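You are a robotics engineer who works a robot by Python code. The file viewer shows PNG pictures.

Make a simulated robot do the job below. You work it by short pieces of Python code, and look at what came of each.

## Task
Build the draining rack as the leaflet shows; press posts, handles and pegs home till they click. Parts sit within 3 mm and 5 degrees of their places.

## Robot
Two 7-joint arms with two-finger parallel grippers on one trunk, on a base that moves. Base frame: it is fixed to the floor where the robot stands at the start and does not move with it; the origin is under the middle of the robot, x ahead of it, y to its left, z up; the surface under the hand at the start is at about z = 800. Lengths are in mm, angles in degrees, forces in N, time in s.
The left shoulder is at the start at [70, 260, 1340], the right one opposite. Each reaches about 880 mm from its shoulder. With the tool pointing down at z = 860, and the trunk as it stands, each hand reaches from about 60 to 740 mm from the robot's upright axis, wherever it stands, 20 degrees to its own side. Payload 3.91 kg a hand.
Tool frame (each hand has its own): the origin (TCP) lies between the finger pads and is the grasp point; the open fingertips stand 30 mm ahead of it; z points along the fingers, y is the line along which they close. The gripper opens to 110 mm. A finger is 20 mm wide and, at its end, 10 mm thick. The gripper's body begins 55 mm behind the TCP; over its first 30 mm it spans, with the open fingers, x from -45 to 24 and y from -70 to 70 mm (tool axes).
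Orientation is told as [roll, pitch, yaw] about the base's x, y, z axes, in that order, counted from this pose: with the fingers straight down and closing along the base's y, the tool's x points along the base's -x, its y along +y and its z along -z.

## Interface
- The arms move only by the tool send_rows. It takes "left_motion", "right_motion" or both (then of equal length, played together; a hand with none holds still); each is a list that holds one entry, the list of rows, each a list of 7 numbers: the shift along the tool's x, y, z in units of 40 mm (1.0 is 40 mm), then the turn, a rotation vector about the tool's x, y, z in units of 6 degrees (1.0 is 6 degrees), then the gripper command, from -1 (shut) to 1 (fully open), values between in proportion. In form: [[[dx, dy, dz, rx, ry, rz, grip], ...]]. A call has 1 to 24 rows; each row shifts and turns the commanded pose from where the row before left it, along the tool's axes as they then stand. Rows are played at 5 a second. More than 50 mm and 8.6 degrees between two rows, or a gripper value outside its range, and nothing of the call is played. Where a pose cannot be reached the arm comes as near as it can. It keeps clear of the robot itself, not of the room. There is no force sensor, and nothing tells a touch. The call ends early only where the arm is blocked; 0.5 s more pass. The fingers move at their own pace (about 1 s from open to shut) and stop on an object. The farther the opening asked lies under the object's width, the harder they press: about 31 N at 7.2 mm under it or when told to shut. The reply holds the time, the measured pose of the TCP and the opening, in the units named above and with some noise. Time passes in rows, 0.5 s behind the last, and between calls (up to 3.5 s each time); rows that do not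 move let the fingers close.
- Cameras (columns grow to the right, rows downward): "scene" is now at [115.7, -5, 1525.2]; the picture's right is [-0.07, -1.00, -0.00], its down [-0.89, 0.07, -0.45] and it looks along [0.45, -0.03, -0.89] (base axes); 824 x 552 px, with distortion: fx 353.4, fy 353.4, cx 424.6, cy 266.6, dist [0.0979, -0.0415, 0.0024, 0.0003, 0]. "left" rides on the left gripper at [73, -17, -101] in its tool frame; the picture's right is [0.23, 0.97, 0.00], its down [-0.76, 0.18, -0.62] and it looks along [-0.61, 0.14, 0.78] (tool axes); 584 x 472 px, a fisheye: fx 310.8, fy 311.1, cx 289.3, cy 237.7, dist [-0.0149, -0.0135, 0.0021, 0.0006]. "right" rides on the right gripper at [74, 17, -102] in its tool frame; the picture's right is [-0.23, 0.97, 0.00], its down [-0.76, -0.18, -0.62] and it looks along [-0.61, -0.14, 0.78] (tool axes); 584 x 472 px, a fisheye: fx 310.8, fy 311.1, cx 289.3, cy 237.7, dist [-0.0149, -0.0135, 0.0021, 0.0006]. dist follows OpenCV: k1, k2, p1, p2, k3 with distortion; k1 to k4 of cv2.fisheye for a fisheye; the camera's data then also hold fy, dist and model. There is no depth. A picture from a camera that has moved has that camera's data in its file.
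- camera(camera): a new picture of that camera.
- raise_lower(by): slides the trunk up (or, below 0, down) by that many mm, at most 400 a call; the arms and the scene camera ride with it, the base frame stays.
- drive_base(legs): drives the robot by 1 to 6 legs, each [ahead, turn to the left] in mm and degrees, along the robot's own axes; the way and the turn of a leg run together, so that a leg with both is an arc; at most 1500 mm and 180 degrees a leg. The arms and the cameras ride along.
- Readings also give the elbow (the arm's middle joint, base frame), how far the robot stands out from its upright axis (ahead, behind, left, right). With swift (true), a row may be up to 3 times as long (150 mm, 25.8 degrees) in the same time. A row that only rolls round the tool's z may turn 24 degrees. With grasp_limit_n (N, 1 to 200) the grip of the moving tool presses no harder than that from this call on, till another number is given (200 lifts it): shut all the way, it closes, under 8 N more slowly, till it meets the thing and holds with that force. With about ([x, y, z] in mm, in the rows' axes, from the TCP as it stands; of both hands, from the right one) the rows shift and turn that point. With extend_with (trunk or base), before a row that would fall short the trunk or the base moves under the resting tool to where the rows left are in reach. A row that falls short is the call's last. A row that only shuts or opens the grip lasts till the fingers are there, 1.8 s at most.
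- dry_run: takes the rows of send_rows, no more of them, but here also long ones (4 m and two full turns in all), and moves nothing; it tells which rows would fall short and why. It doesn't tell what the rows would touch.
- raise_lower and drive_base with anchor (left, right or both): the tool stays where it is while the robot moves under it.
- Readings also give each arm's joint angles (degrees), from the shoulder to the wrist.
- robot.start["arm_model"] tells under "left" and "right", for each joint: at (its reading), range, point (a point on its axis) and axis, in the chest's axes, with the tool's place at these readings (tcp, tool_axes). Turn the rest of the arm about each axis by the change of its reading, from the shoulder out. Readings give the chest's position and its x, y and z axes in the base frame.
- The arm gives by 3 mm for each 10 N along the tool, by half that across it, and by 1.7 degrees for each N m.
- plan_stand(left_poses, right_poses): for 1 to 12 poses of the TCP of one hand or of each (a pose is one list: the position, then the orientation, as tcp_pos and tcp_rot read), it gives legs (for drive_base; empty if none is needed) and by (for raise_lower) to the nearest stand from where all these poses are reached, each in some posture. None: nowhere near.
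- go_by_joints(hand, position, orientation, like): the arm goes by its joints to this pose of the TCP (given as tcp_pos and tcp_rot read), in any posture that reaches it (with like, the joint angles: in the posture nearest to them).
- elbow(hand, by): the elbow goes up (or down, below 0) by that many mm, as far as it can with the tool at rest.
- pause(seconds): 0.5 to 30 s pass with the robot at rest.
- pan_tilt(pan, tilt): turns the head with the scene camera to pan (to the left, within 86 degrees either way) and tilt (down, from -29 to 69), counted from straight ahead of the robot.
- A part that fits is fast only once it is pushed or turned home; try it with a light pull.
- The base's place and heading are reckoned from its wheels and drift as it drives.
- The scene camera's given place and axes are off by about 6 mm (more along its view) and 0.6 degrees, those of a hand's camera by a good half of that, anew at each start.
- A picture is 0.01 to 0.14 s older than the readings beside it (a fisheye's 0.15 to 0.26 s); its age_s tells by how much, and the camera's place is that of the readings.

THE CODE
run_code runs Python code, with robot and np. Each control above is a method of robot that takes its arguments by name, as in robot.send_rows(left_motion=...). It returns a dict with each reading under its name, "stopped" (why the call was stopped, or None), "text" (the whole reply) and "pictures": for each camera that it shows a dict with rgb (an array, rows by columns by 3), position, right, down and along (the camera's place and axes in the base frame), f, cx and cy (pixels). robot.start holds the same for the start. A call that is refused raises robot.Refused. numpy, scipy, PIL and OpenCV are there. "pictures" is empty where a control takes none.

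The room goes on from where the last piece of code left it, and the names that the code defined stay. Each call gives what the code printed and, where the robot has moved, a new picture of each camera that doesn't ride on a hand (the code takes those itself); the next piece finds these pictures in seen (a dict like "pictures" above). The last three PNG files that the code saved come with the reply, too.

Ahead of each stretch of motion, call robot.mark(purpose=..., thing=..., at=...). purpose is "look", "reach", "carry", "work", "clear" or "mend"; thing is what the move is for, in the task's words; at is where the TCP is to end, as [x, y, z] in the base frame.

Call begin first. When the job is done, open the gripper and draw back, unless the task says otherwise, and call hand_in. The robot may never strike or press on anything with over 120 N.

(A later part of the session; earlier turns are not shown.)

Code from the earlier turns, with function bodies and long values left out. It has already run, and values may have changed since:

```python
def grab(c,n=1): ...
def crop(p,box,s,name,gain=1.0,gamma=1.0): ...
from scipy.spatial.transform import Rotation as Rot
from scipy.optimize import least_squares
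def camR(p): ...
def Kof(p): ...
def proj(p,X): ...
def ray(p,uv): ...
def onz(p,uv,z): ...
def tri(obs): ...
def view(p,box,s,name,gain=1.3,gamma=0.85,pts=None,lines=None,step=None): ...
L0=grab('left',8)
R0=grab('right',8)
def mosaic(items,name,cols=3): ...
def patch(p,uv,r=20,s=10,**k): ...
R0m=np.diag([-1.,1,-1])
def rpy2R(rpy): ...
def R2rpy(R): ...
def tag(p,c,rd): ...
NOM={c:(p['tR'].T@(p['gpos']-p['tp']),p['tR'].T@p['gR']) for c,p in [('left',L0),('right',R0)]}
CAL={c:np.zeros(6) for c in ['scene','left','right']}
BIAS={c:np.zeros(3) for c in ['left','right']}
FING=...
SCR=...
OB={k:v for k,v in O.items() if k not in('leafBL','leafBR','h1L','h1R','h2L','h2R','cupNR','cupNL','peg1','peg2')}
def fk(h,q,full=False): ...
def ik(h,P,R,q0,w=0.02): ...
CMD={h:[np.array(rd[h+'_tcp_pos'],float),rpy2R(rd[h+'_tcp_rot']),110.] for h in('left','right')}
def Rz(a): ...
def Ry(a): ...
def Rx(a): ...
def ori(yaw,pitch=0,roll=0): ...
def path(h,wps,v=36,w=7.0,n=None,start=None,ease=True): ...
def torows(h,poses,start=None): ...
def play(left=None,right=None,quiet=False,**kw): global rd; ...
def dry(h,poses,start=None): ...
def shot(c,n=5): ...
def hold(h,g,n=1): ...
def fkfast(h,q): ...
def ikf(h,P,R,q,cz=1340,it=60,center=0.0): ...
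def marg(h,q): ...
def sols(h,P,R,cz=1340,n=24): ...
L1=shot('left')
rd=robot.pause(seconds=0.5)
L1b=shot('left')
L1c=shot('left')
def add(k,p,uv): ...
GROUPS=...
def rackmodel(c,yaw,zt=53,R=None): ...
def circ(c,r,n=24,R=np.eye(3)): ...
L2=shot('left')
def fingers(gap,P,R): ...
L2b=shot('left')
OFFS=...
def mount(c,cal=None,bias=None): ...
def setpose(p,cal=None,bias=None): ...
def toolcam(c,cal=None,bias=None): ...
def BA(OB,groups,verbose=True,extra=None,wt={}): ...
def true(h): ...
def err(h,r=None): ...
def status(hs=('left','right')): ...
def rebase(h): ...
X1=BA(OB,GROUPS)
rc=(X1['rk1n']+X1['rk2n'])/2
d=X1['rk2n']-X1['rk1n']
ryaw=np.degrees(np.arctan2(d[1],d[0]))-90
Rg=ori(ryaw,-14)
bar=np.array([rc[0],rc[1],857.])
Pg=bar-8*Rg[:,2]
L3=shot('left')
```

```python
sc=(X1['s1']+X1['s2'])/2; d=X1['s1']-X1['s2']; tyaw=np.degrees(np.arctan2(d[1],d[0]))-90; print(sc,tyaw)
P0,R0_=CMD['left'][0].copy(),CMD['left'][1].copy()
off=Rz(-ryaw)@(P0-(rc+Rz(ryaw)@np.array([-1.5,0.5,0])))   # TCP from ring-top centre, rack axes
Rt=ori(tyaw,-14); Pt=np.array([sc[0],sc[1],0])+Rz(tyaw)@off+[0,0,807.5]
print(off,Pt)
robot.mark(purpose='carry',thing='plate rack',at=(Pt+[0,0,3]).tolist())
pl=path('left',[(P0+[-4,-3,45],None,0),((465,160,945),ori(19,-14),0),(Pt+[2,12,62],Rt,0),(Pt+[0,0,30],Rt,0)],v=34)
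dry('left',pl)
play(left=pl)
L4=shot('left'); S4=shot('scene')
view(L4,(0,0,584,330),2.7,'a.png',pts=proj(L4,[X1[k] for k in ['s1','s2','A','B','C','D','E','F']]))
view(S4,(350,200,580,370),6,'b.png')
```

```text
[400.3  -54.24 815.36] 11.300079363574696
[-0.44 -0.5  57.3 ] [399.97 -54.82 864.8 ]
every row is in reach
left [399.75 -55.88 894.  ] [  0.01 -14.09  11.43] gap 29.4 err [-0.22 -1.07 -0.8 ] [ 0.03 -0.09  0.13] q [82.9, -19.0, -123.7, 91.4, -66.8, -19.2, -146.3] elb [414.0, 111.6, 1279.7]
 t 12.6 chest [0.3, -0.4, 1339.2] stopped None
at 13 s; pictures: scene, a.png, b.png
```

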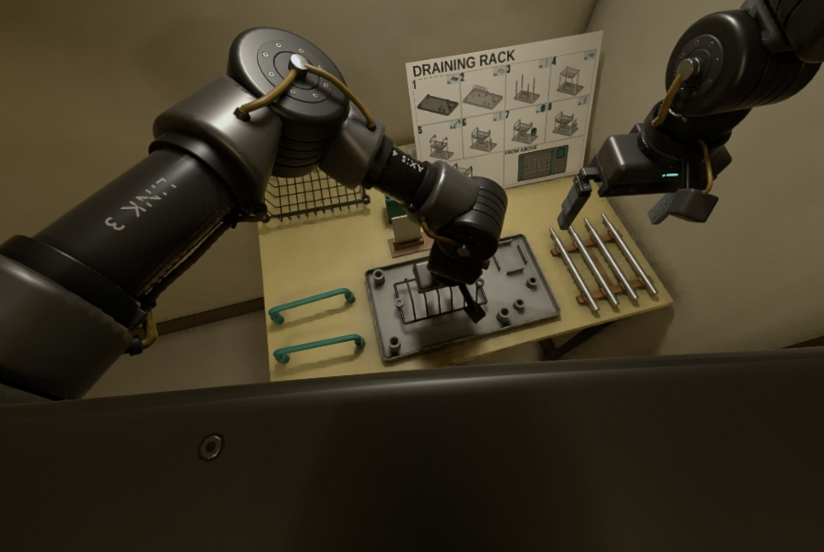

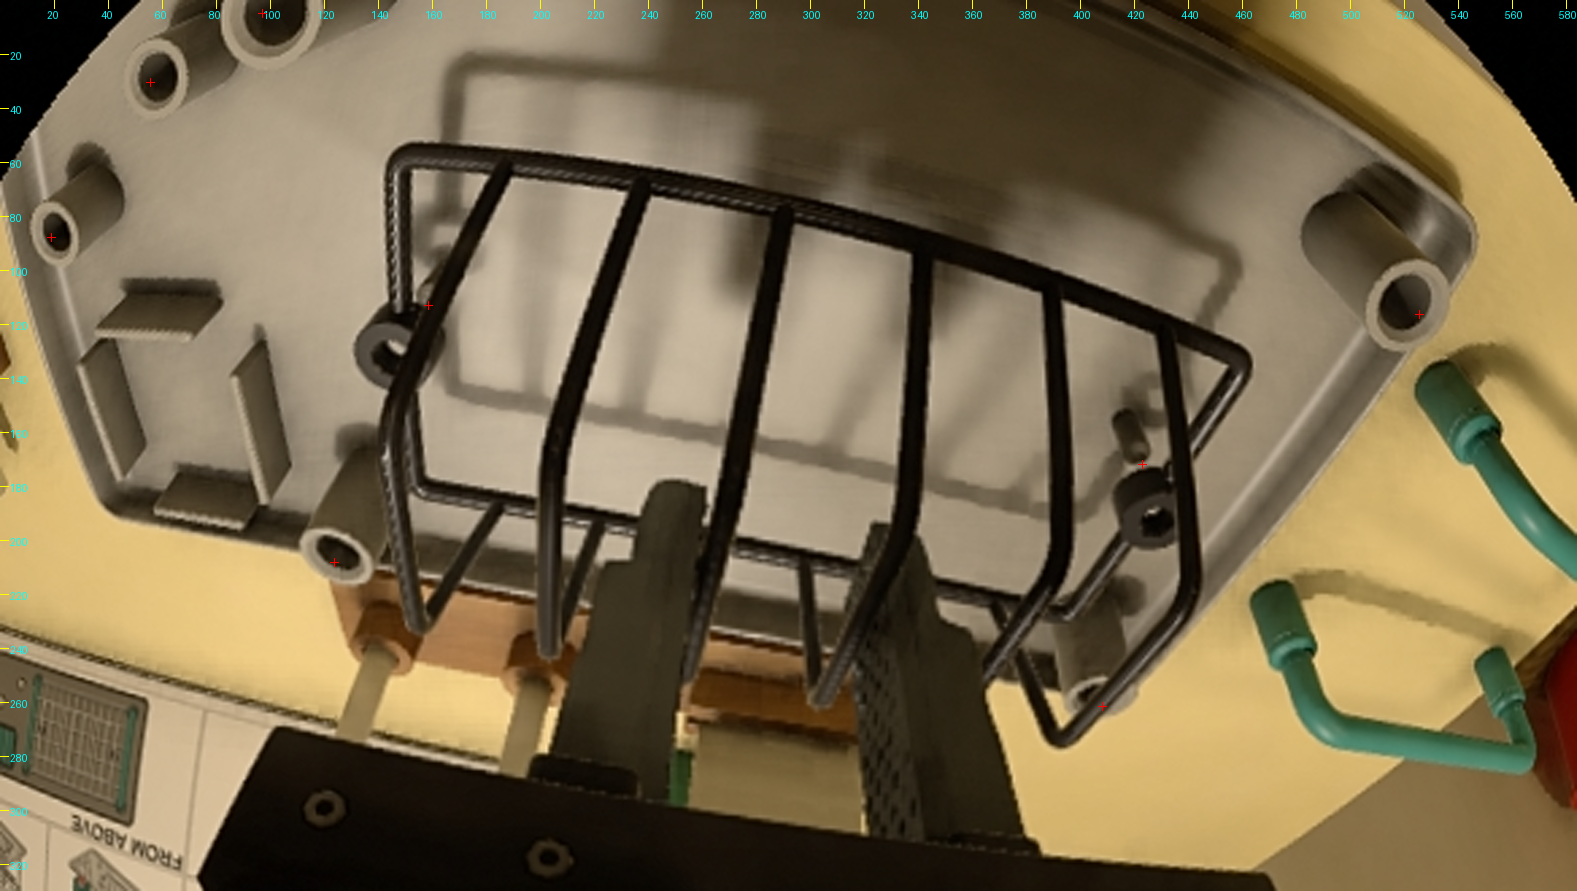

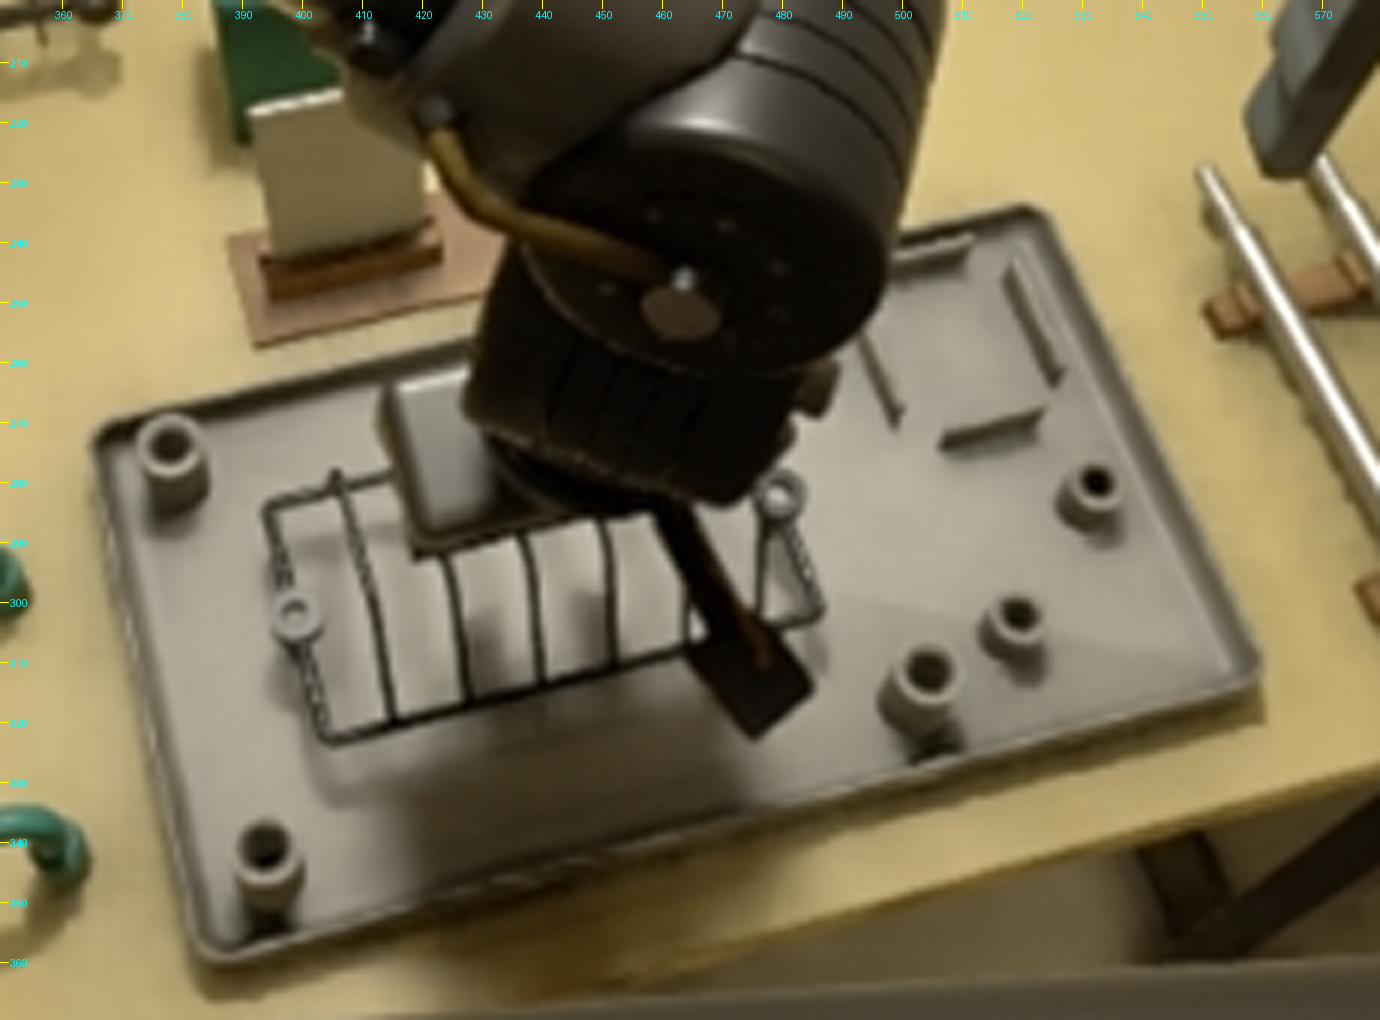

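```python
rd=robot.pause(seconds=0.5); status(['left'])
L4b=shot('left',8); S4=shot('scene')
print(np.abs(L4b['rgb']-L4['rgb']).mean(),L4b['gpos']-L4['gpos'])
ks=['A','B','C','D','E','F','s1','s2']
mosaic([patch(L4b,proj(L4b,X1[k])[0] if k!='B' else (100,22),22,9,pts=proj(L4b,X1[k]),gamma=.7) for k in ks]+[patch(L4b,(145,129),22,9,gamma=.6),patch(L4b,(427,190),22,9,gamma=.6)],'a.png',4)
mosaic([patch(S4,(399,302),12,16),patch(S4,(479,283),12,16)],'b.png',2)
```

```text
left [399.   -56.25 894.85] [  0.08 -13.99  11.39] gap 29.4 err [-0.97 -1.43  0.04] [0.07 0.03 0.11] q [82.9, -19.0, -123.7, 91.4, -66.7, -19.2, -146.4] elb [414.1, 112.1, 1276.6]
 t 13.1 chest [0.5, -0.2, 1339.2] stopped None
6.7862229788232336 [-0.6 -0.4  1. ]
at 13 s; pictures: scene, a.png, b.png
```

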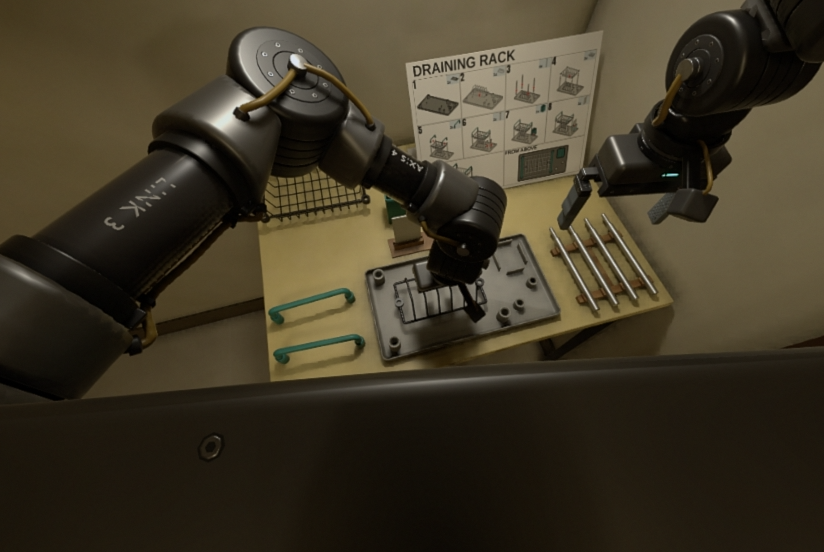

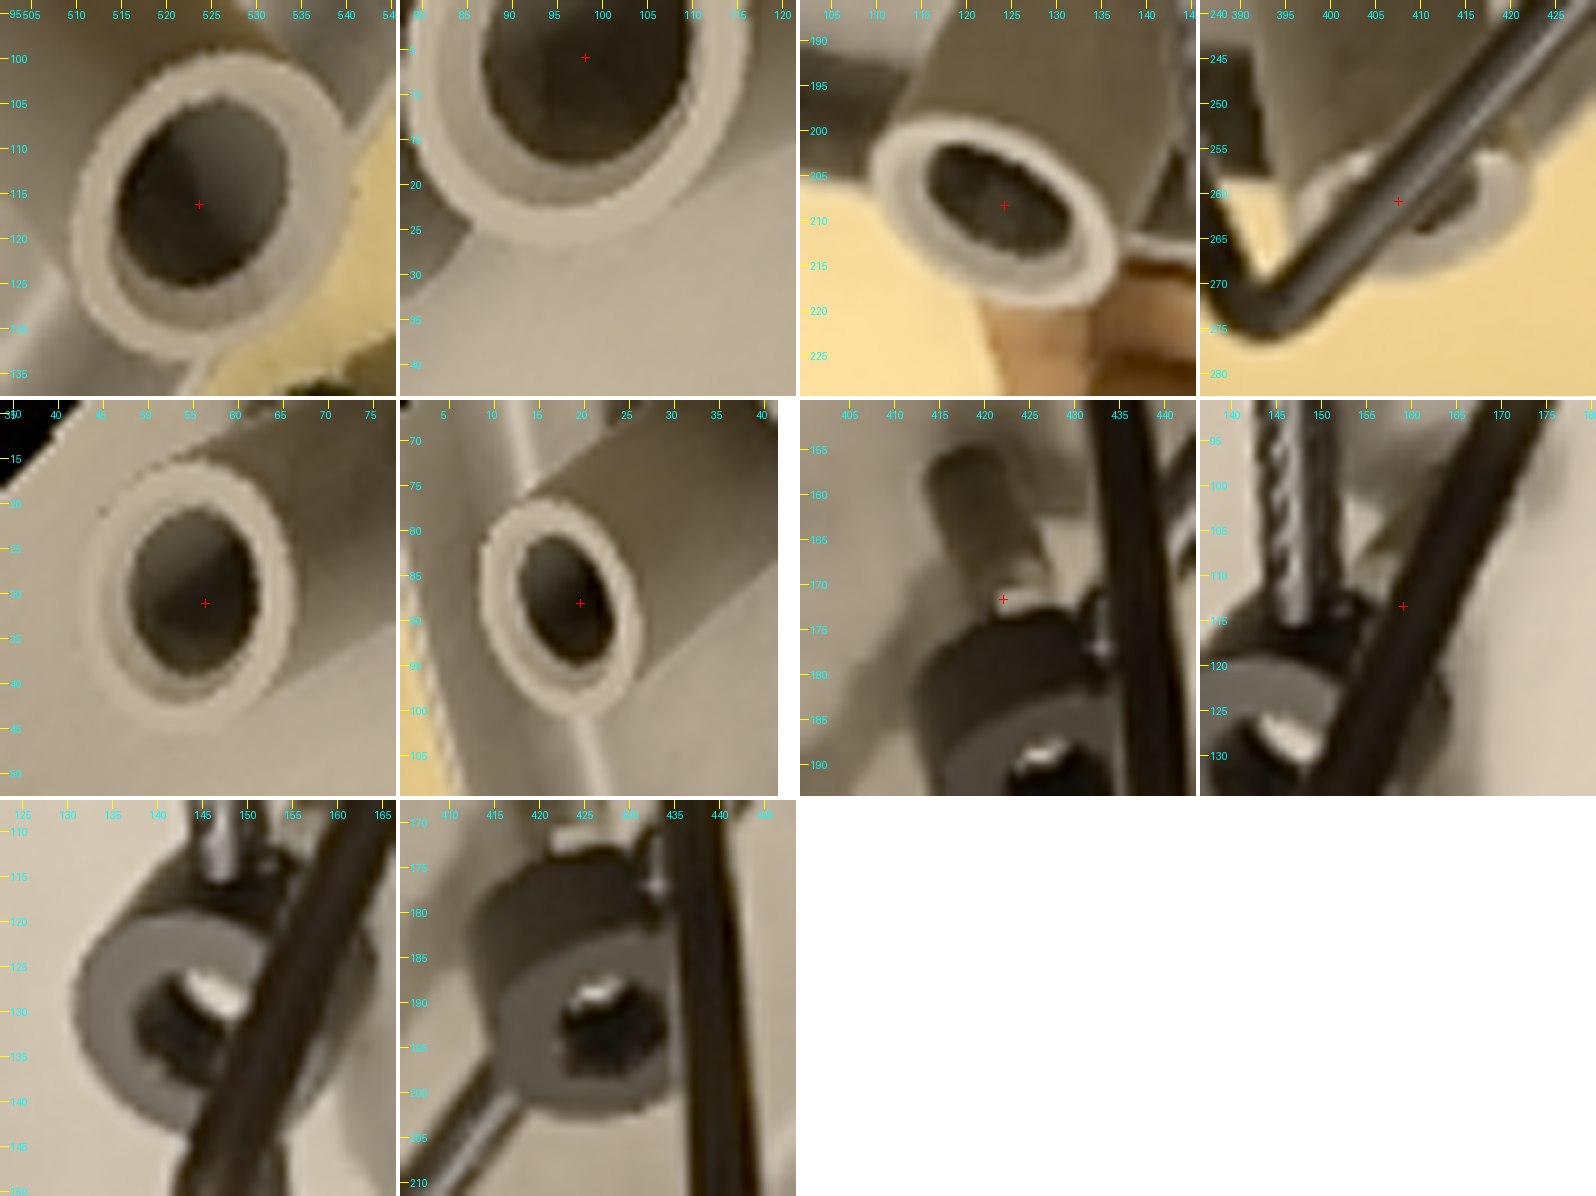

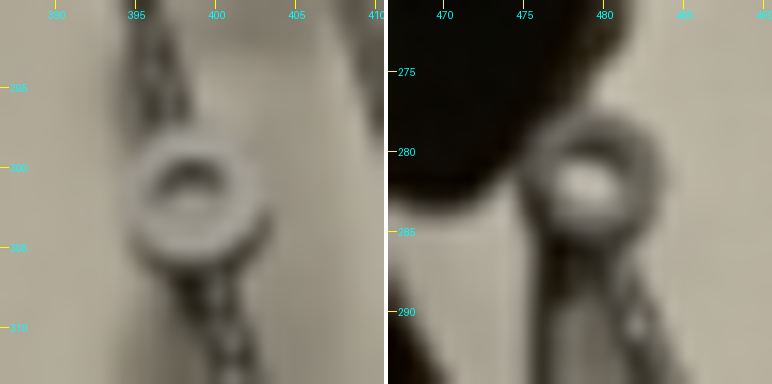

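```python
for k in OB: OB[k]=[(p,uv) for p,uv in OB[k] if p is not L2b]
for k,uv in dict(A=(524.8,116.5),C=(123.0,209.1),D=(409.2,261.2),E=(54.6,30.1),F=(17.3,88.4),s1=(424.2,171.8)).items(): add(k,L4b,uv)
OB['hr1']=[(L4b,(427.9,192.8)),(S4,(398.4,301.4))]; OB['hr2']=[(L4b,(144.2,131.7)),(S4,(479.3,281.0))]
def rect(X):
    A,B,C,D=[X[k] for k in 'ABCD']; return list((A+C-B-D)[:2]/0.2)+[(np.linalg.norm(A-C)-np.linalg.norm(B-D))/0.3]+list(((X['s1']+X['s2'])/2-(A+B+C+D)/4)[:2]/0.3)
X1=BA(OB,GROUPS,extra=rect)
d=lambda a,b:np.linalg.norm(X1[a]-X1[b])
print(d('A','B'),d('A','D'),d('s1','s2'),d('hr1','hr2'),d('rk1n','rk2n'))
print(X1['s1']-X1['hr1'],X1['s2']-X1['hr2'])
```

```text
cost 51.40313000272961 {'scene': array([-1.35,  4.89,  2.65,  0.15, -0.03, -0.16]), 'left': array([ 8.62, -3.67, -0.43, -0.29,  0.05, -0.23]), 'right': array([-0.71, -1.7 ,  2.38, -0.15, -0.2 ,  0.11])} {'left': array([ 0.03, -1.02, -0.42]), 'right': array([ 0.51, -0.6 , -0.28])} [ 23.5  -62.31  24.74  45.08   9.42  30.04]
A [302.92  42.99 836.06] [-0.3  0.2] [0.1 0.5] [0.1 0. ] [0.1 0. ] [ 0.4 -0.1]
B [ 347.97 -182.87  836.04] [0.1 0.2] [-0.7  0. ] [0.8 0.5] [0.2 0.1]
C [ 495.5  -153.44  836.51] [0.2 0. ] [0.4 0.1] [0. 0.] [ 0.4 -0.1] [ 0.5 -0.3]
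D [450.4   72.5  836.21] [0. 0.] [ 0.1 -0.3] [0.1 0.1] [-0.5  0.1]
E [ 370.85 -220.38  823.76] [0.1 0.1] [-0.5 -0.1] [ 0.1 -0.4] [-0.  -0.1] [0.1 0.2]
F [ 419.03 -257.75  823.91] [0.5 0.4] [-0.5  0.2] [0.1 0.1] [ 0. -0.] [ 0.4 -0.1]
s1 [381.8   31.41 816.93] [-0.   0.2] [-0.1 -0.3] [0.5 0.1] [0.  0.3] [-0.4  0. ]
s2 [ 416.52 -141.21  816.84] [-0.1  0.2] [-0.4  0.4] [-0.2 -0.2] [-0.1 -0. ]
p1thin [ 554.18 -329.42  816.77] [ 0.  -0.3] [ 0.2 -0.5] [0.  0.1]
p1thick [ 348.17 -375.05  816.74] [-0.6 -0.2] [-0.3 -0.4] [-0.2  0.1]
p2thick [ 357.   -417.89  816.74] [-0.2  0.3] [-0.4 -0.3] [0.1 0.4]
p3thick [ 366.69 -460.9   816.75] [-0.1  0.1] [-0.1  0. ]
p4thick [ 376.59 -504.25  816.73] [-0.1 -0.3] [-0.2 -0.2]
p3thin [ 574.01 -415.17  816.74] [-0.  -0.2] [-0.  0.] [ 0.  -0.1]
p4thin [ 583.29 -458.35  816.74] [-0.1 -0.1] [-0.1 -0.1] [-0. -0.]
tabcorR [ 366.22 -553.78  790.07] [0. 0.] [ 0. -0.]
rk1 [566.45  98.95 806.22] [0.1 0. ] [-0.1 -0. ]
rk2 [506.19 264.59 806.16] [ 0.1 -0.4] [ 0.2 -0.3]
bkNR [648.38  99.23 846.21] [0.5 1. ] [-0.9  0.4] [-0.1 -0. ] [ 0.2 -0.5]
bkNL [607.38 325.42 846.07] [-0.1 -0.2] [0.5 0.5] [0.8 0.5]
bkFL [756.27 351.65 846.08] [0.2 0.3] [0.4 0.5]
divR [550.75 -24.69 912.39] [-0.1 -0.1] [ 0.2 -0.1] [-0.7 -0.3] [-0.2 -0.3]
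divL [538.86  35.61 912.12] [0.4 0.3] [-0.2 -0.6] [-0.2  0.2] [-0.3  0.1]
rk1n [574.84 170.63 806.19] [ 0.1 -0.1] [-0.  -0.4]
rk2n [503.14 332.67 806.24] [-0.1 -0.2] [-0.5 -0.1]
cupNL [605.74  48.23 890.55] [-0.1 -0.1] [-0.5 -0.3]
cupFL [659.65  52.6  890.67] [0.2 0. ] [ 0.4 -0. ]
hr1 [384.31  31.21 835.24] [-0.  0.] [-0.  0.]
hr2 [ 418.67 -142.5   835.17] [0.1 0. ] [0.3 0.1]
230.31396645447964 150.4057452624119 176.07888038949272 177.07427133449028 177.19314923852525
[ -2.5    0.2  -18.31] [ -2.15   1.29 -18.33]
at 13 s; pictures: none, as the robot has not moved
```

```python
def zon(p,xy,uv,z0=780,z1=1100):
    zs=np.arange(z0,z1,0.1); e=np.linalg.norm(proj(p,np.c_[np.tile(xy[:2],(len(zs),1)),zs])-uv,axis=1); i=e.argmin(); return zs[i],e[i]
print('floor',zon(L4b,X1['s1'],(417.3,158.5)),'ring bottom',zon(L4b,X1['hr1'],(423.3,182.7)))
rebase('left'); P=CMD['left'][0].copy()
play(left=path('left',[(P+[-2,0.7,-7],None,0),(P+[-2,0.7,-24],None,0)],v=7)+[[P+[-2,0.7,-24],CMD['left'][1],0]])
L5=shot('left')
view(L5,(0,0,584,330),2.7,'a.png')
mosaic([patch(L5,(145,129),26,12,gamma=.6),patch(L5,(427,190),26,12,gamma=.6)],'b.png',2)
```

```text
floor (np.float64(801.7000000000049), np.float64(1.2981242110869136)) ring bottom (np.float64(825.3000000000103), np.float64(1.0334365565826513))
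left [397.53 -54.9  870.13] [  0.14 -13.92  11.34] gap 29.4 err [ 0.31  0.9  -0.6 ] [ 0.05  0.08 -0.04] q [77.9, -18.1, -123.3, 87.8, -67.4, -22.7, -150.0] elb [412.9, 117.9, 1249.5]
 t 14.6 chest [0.6, -1.4, 1341.0] stopped None
at 15 s; pictures: scene, a.png, b.png
```

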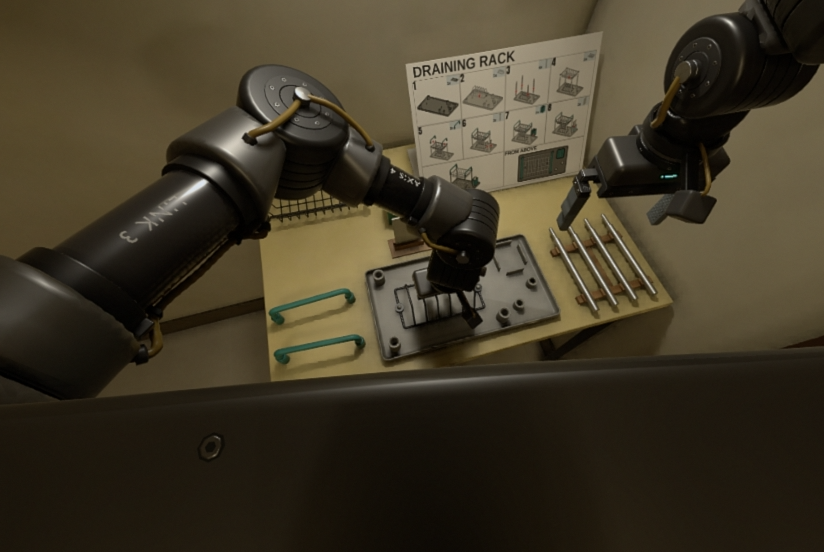

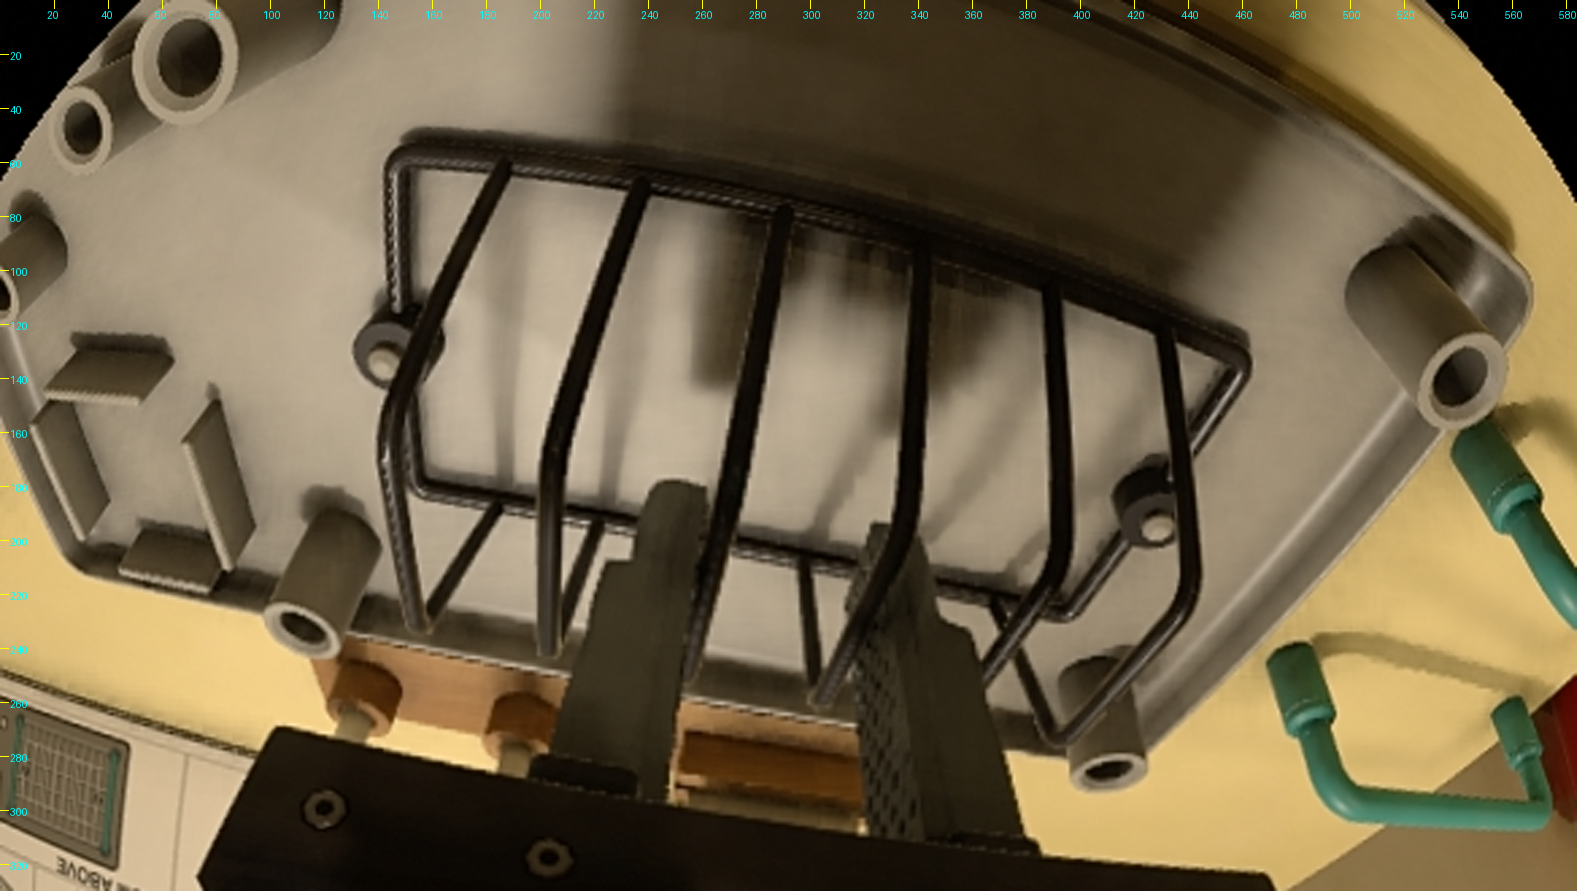

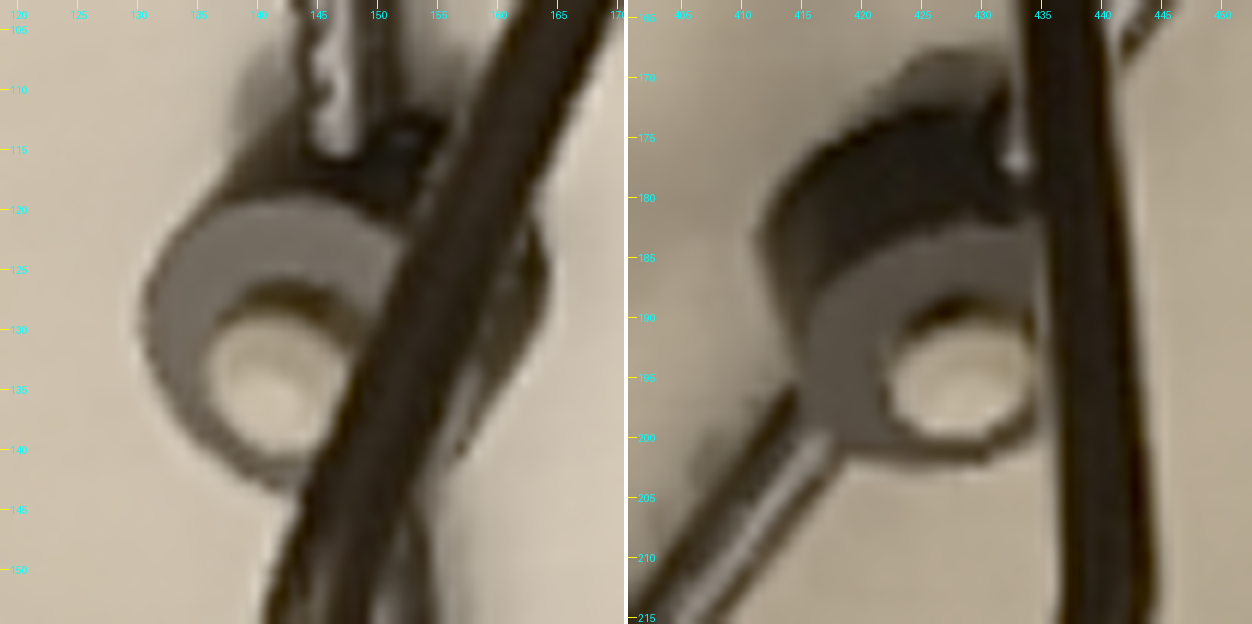

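```python
bn=(X1['bkNR']+X1['bkNL'])/2; d=X1['bkNL']-X1['bkNR']; byaw=np.degrees(np.arctan2(d[1],d[0]))-90; print(bn,byaw)
Rb=Rz(byaw)@Ry(-17)@Rz(-90)@R0m
Pw=bn-Rb[:,2]*110
P=CMD['left'][0].copy(); R=CMD['left'][1].copy()
pl=[[P,R,40]]*2
pl+=path('left',[(P+[-2,0,45],R,40),((450,60,985),Rz(-25)@R,40),(Pw,Rb,34)],start=pl[-1],v=36,w=7.5)
print(len(pl),Pw); dry('left',pl)
qL=np.array(rd['left_joint angles'])
nc=(X1['A']+X1['B'])/2
for nm,PP in [('grasp',bn+[0,0,-4]),('place',np.r_[nc[:2],990]),('hi',np.r_[nc[:2],1070])]:
    print(nm,[(q.round(0),round(marg('left',q)),pts[3].round(0)) for q,pts in sols('left',PP,Rb,n=14)])
```

```text
[627.88 212.33 846.14] 10.273551657456437
19 [596.24 206.59 951.34]
left hand would fall short: row 9, 10, 11, 12, 13, 14, 15, 16, 17, 18, 19 (row 9: joint 3, 7 at its end (1 is at the shoulder); short by 4.0 mm and 1.0 degrees; another posture of the arm reaches the last pose; with extend_with the robot looks for a place from which the rows are in reach)
grasp [(array([ 29.,   5., -13.,  69., -29., -79., -40.]), 28, array([ 282.,  288., 1026.])), (array([ 64.,  20., -89.,  62., -58., -30.,  43.]), 26, array([ 398.,  362., 1178.])), (array([ 27.,  -4., -11.,  69.,  26., -80., -94.]), 19, array([ 269.,  230., 1019.])), (array([ 84., -23., 144.,  70.,  22.,  -1., 134.]), 0, array([ 421.,  129., 1280.]))]
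place []
hi []
at 15 s; pictures: scene
```

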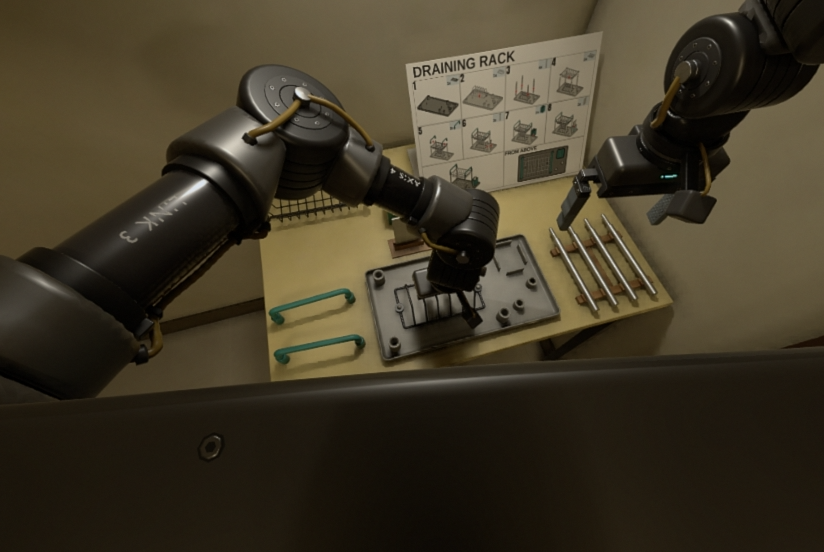

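```python
tc=sum(X1[k] for k in 'ABCD')/4; d=X1['A']+X1['D']-X1['B']-X1['C']; tyaw=np.degrees(np.arctan2(d[1],d[0]))-90; print(tc,tyaw)
bc=bn+Rz(byaw)@[75,0,0]
def show(h,P,R,cz,n=12): return [(q.round(0).astype(int).tolist(),round(marg(h,q))) for q,pts in sols(h,P,R,cz,n)[:3]]
for cz in (1340,1430):
  for side,ox,lean in [('near',-75,-17),('near',-75,0),('far',75,17)]:
    for fl in (90,-90):
        Rr=Ry(lean)@Rz(fl)@R0m
        print(cz,side,lean,fl)
        print('   grasp',show('left',bc+Rz(byaw)@[ox,0,-4],Rz(byaw)@Rr,cz))
        print('   place',show('left',np.r_[tc[:2],990]+Rz(tyaw)@[ox,0,0],Rz(tyaw)@Rr,cz))
```

```text
[399.2 -55.2 836.2] 11.284272515565362
1340 near -17 90
   grasp [([71, 19, -106, 64, -52, -21, -126], 32), ([27, 3, -12, 71, -12, -81, 124], 26)]
   place []
1340 near -17 -90
   grasp [([65, 20, -92, 62, -57, -28, 45], 27), ([52, 19, -62, 60, -63, -46, 26], 21), ([28, -5, -10, 68, 32, -79, -100], 18)]
   place []
1340 near 0 90
   grasp [([74, 7, -116, 38, -59, 11, -132], 25), ([38, -1, -1, 53, -26, -91, 127], 22), ([37, -4, -6, 54, 20, -91, 88], 19)]
   place []
1340 near 0 -90
   grasp [([42, 2, -3, 45, -49, -85, -30], 25), ([70, 7, -101, 32, -66, 1, 37], 18), ([77, -16, 129, 44, 50, 19, 151], 7)]
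   place [([93, -17, -112, 107, -68, -4, 134], 6)]
1340 far 17 90
   grasp []
   place [([92, -9, -117, 72, -63, 27, -85], 14)]
1340 far 17 -90
   grasp []
   place [([92, -9, -117, 72, -63, 27, 94], 14)]
1430 near -17 90
   grasp [([61, 11, -110, 42, -41, -14, -135], 34), ([30, 2, -16, 50, -5, -63, 120], 25), ([29, -7, -3, 49, 18, -61, 88], 16)]
   place [([30, -3, -90, 103, 36, -113, 157], 2), ([8, -11, -50, 103, -42, -114, -169], 1)]
1430 near -17 -90
   grasp [([47, 13, -62, 42, -42, -40, 6], 36), ([29, 1, -15, 50, -2, -63, -64], 24), ([67, -20, 132, 48, 24, 3, 146], 3)]
   place [([24, -2, -81, 104, 17, -112, -15], 3)]
1430 near 0 90
   grasp [([45, -3, -5, 22, -4, -67, 109], 20)]
   place [([78, -16, -115, 96, -69, -14, -57], 7)]
1430 near 0 -90
   grasp [([45, -2, -7, 21, -8, -66, -66], 19)]
   place [([78, -16, -115, 96, -70, -14, 123], 7)]
1430 far 17 90
   grasp []
   place [([80, -12, -118, 58, -65, 22, -96], 11)]
1430 far 17 -90
   grasp []
   place [([80, -12, -117, 58, -65, 21, 84], 11)]
at 15 s; pictures: none, as the robot has not moved
```

```python
for cz in (1340,1280):
  for lean in (17,22):
    for fl in (180,0):
        Rr=Rx(-lean)@Rz(fl)@R0m
        print(cz,lean,fl,Rr[:,2])
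        print('   grasp',show('left',bc+Rz(byaw)@[0,115,-4],Rz(byaw)@Rr,cz))
        print('   place',show('left',np.r_[tc[:2],1010]+Rz(tyaw)@[0,115,0],Rz(tyaw)@Rr,cz))
def seg(pts,n=6):
    pts=np.array(pts,float); return np.vstack([np.linspace(pts[i],pts[i+1],n) for i in range(len(pts)-1)])
def basketmodel(c,R,ins=12,dep=41,sp=20,ins2=12,sp2=23):
    L=[seg([(-75,-115,-6),(-75,115,-6),(75,115,-6),(75,-115,-6),(-75,-115,-6)],10)]
    for y in (np.arange(10)-4.5)*sp: L.append(seg([(-75,y,-6),(-75+ins,y,-6-dep),(75-ins,y,-6-dep),(75,y,-6)]))
    for x in (np.arange(5)-2)*sp2: L.append(seg([(x,-115,-6),(x,-115+ins2,-6-dep),(x,115-ins2,-6-dep),(x,115,-6)]))
    for x in(-75,75):
        for y in(-115,115): L.append(circ((x,y,0),5))
    return [l@R.T+c for l in L]
setpose(L3);setpose(L2b)
BM=basketmodel(bc,Rz(byaw))
view(L3,(0,160,340,320),4.5,'a.png',lines=[proj(L3,l) for l in BM])
view(S4,(250,135,385,235),10,'b.png')
S3=dict(seen['scene']); 
view(R0,(490,170,584,270),12,'c.png',lines=[proj(R0,l) for l in BM])
```

```text
1340 17 180 [ 0.   -0.29 -0.96]
   grasp []
   place [([93, 16, -112, 127, -55, -19, 26], 17)]
1340 17 0 [ 0.   -0.29 -0.96]
   grasp []
   place [([92, 17, -111, 127, -57, -19, -154], 17)]
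1340 22 180 [ 0.   -0.37 -0.93]
   grasp []
   place [([87, 22, -106, 129, -57, -22, 21], 15)]
1340 22 0 [ 0.   -0.37 -0.93]
   grasp []
   place [([89, 21, -109, 129, -54, -22, -159], 13)]
1280 17 180 [ 0.   -0.29 -0.96]
   grasp [([60, 2, 28, 25, 43, -81, 131], 23), ([57, 14, 18, 21, -46, -78, -146], 19), ([77, 17, -130, 24, -44, 46, -50], 17)]
   place [([101, 17, -109, 132, -57, -12, 32], 12)]
1280 17 0 [ 0.   -0.29 -0.96]
   grasp [([58, 2, 27, 28, 40, -83, -46], 25), ([50, 6, 27, 39, -17, -91, 6], 24), ([55, 12, 21, 25, -43, -81, 31], 23)]
   place [([102, 16, -111, 132, -55, -12, -148], 12)]
1280 22 180 [ 0.   -0.37 -0.93]
   grasp [([60, 4, 33, 24, 40, -82, 131], 22), ([76, 19, -128, 24, -40, 49, -49], 19), ([57, 14, 25, 19, -43, -78, -152], 17)]
   place [([98, 21, -107, 133, -56, -15, 29], 11)]
1280 22 0 [ 0.   -0.37 -0.93]
   grasp [([59, 3, 32, 26, 38, -84, -47], 24), ([51, 4, 32, 39, -4, -91, -8], 24), ([76, 18, -128, 22, -41, 50, 129], 19)]
   place [([97, 21, -106, 134, -56, -15, -151], 10)]
at 15 s; pictures: a.png, b.png, c.png
```

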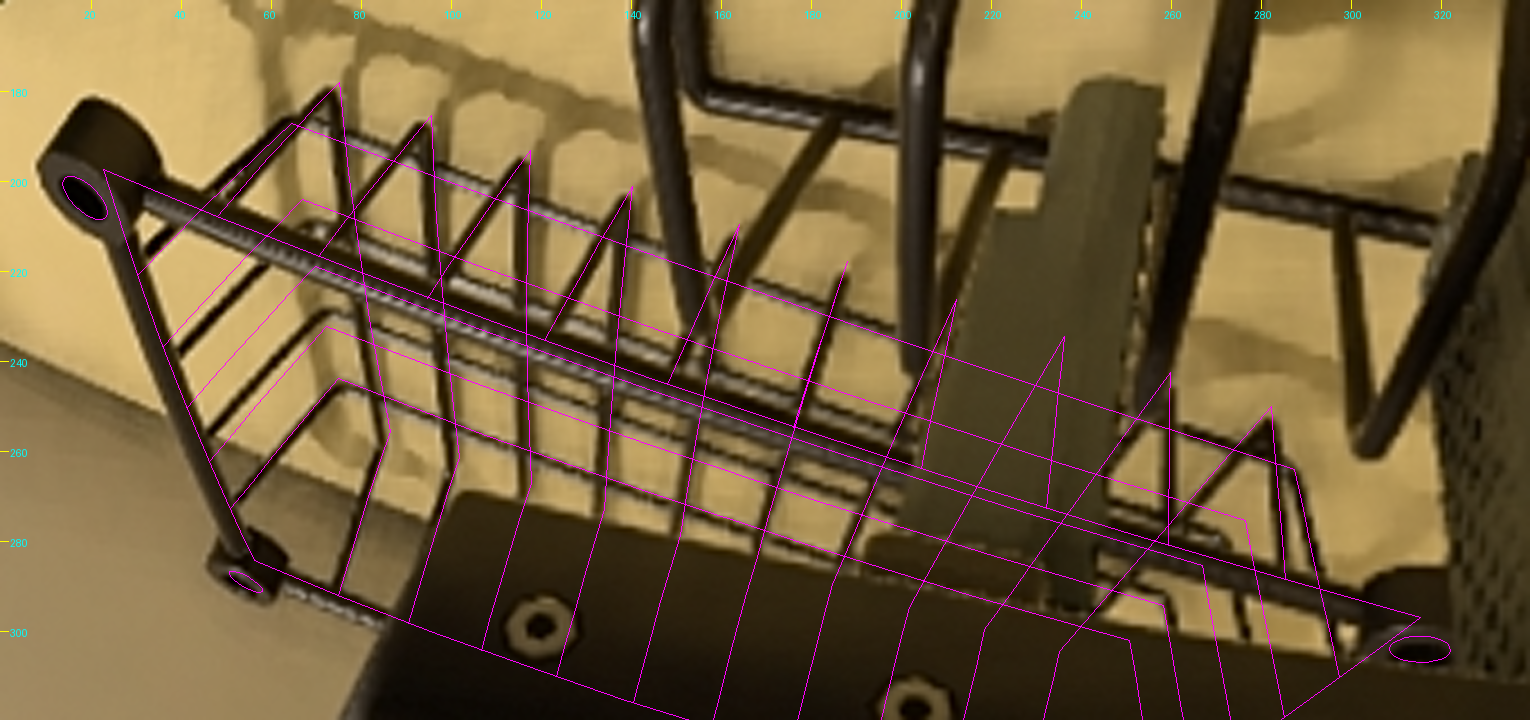

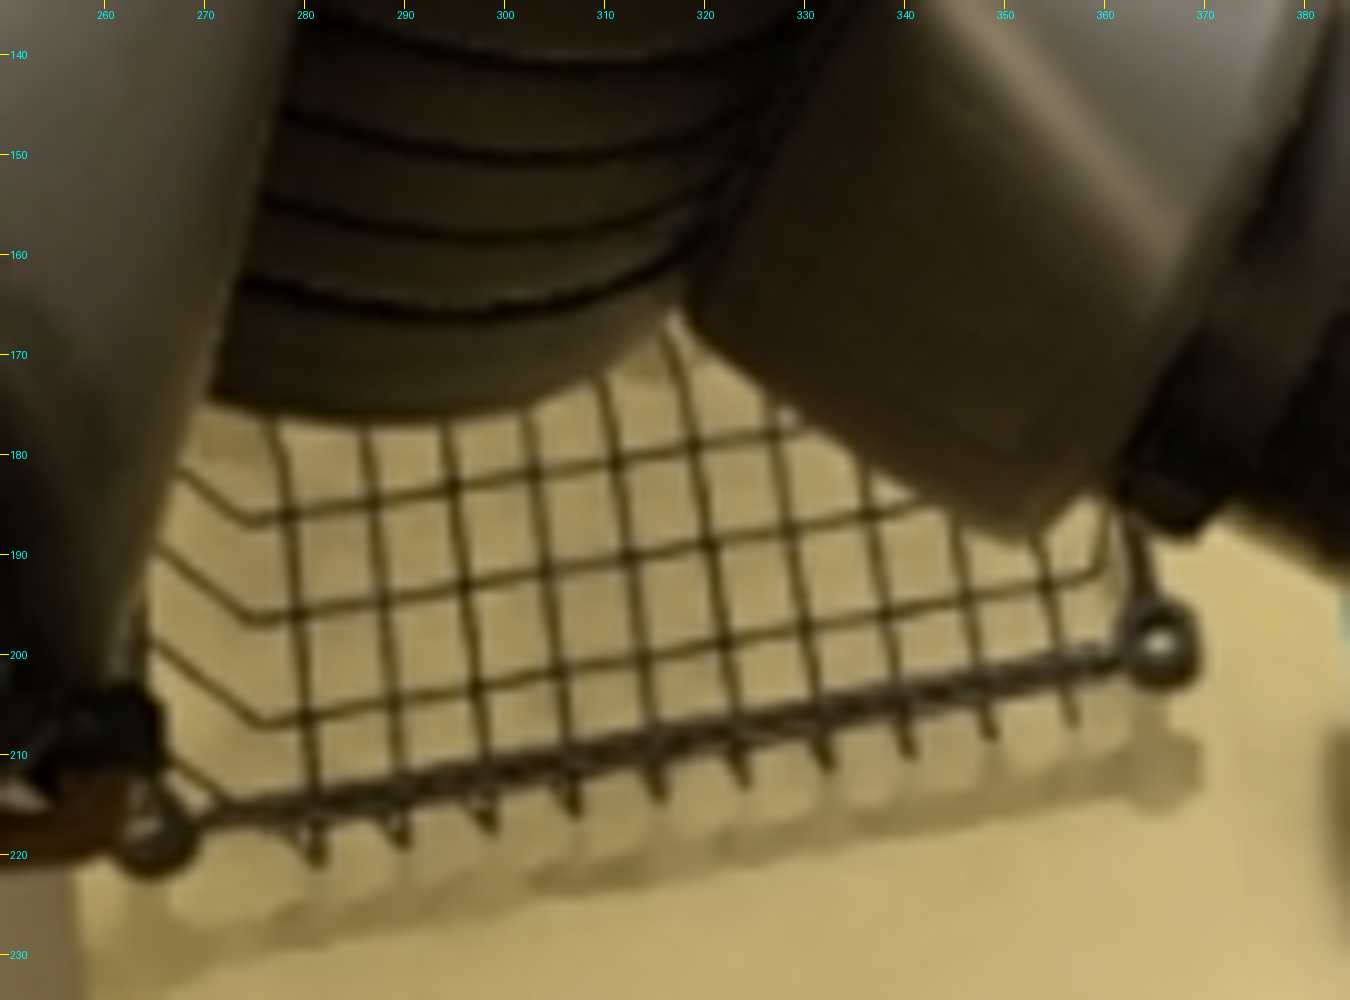

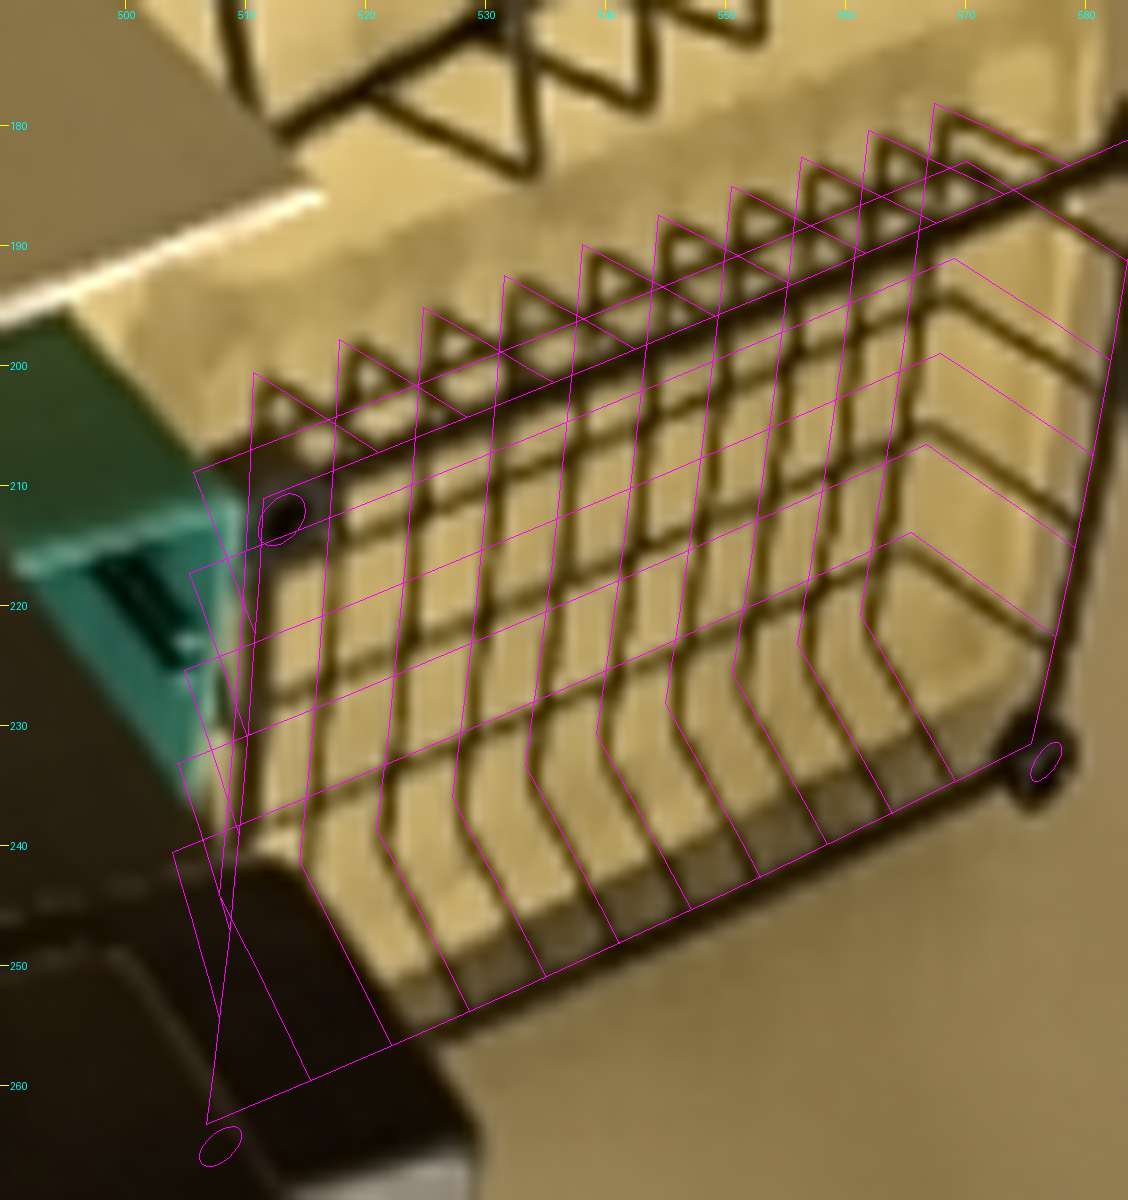

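```python
h1=(np.array([311.4,111.3,0])+[293.6,260.7,0])/2; h2=(np.array([409.7,134.1,0])+[375.3,279.5,0])/2
hl=(X1['A']+X1['D'])/2; hr=(X1['B']+X1['C'])/2
for cz in (1340,1280):
    for nm,P,yw in [('h1',h1+[0,0,860],97),('h2',h2+[0,0,860],103),('plL',np.r_[hl[:2],1050],191),('plR',np.r_[hr[:2],1050],191),('plRhi',np.r_[hr[:2],1110],191)]:
        print(cz,nm,show('left',P,ori(yw),cz))
    for yw in (15,45,75):
        for k in 'DACB': print(cz,k,yw,show('right',X1[k]+[0,0,100],ori(yw,-65),cz,8)[:1])
```

```text
1340 h1 [([71, 23, -122, 124, -65, -35, -76], 19), ([-11, 7, -21, 125, 6, -112, 114], 3), ([0, 22, -47, 124, 41, -113, 108], 2)]
1340 h2 [([74, 29, -115, 110, -63, -24, -89], 21), ([3, 9, -24, 112, 25, -113, 104], 2)]
1340 plL [([106, 3, -115, 123, -61, 0, 37], 21)]
1340 plR []
1340 plRhi []
1340 D 15 [([5, -6, -66, 99, 58, -36, -13], 17)]
1340 A 15 [([-22, -4, -65, 115, 56, -19, -29], 19)]
1340 C 15 [([-8, 10, -21, 116, 5, -41, 5], 28)]
1340 B 15 [([-14, 36, -60, 132, 51, -31, 0], 12)]
1340 D 45 [([31, 18, -85, 106, 21, -42, 33], 38)]
1340 A 45 [([-22, 7, -45, 123, 5, -37, -12], 21)]
1340 C 45 [([45, 50, -96, 111, 16, -20, 54], 33)]
1340 B 45 [([-25, 29, -6, 128, -35, -20, 26], 16)]
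1340 D 75 [([52, 24, -97, 99, -4, -13, 54], 45)]
1340 A 75 [([22, 31, -77, 121, -11, -28, 31], 23)]
1340 C 75 [([33, 46, -57, 96, -34, 12, 39], 48)]
1340 B 75 []
1280 h1 []
1280 h2 [([84, 28, -119, 119, -64, -19, -80], 20)]
1280 plL [([115, 5, -112, 126, -60, 9, 40], 18)]
1280 plR []
1280 plRhi []
1280 D 15 [([65, 0, -110, 110, -30, -98, 133], 17)]
1280 A 15 [([-24, -9, -67, 125, 61, -23, -44], 14)]
1280 C 15 [([22, 36, -73, 125, 49, -55, 17], 19)]
1280 B 15 [([-30, 17, -25, 142, 18, -43, -5], 2)]
1280 D 45 [([46, 19, -97, 115, 25, -53, 43], 29)]
1280 A 45 [([-23, 3, -45, 133, 6, -49, -18], 11)]
1280 C 45 [([6, 27, -12, 119, -48, -29, 44], 25)]
1280 B 45 [([25, 64, -91, 138, 28, -27, 31], 6)]
1280 D 75 [([58, 25, -97, 108, -7, -18, 61], 36)]
1280 A 75 [([44, 31, -100, 130, 4, -37, 42], 14)]
1280 C 75 [([57, 53, -89, 106, -14, 11, 55], 38)]
1280 B 75 [([6, 60, -37, 128, -33, 2, 43], 16)]
at 15 s; pictures: none, as the robot has not moved
```

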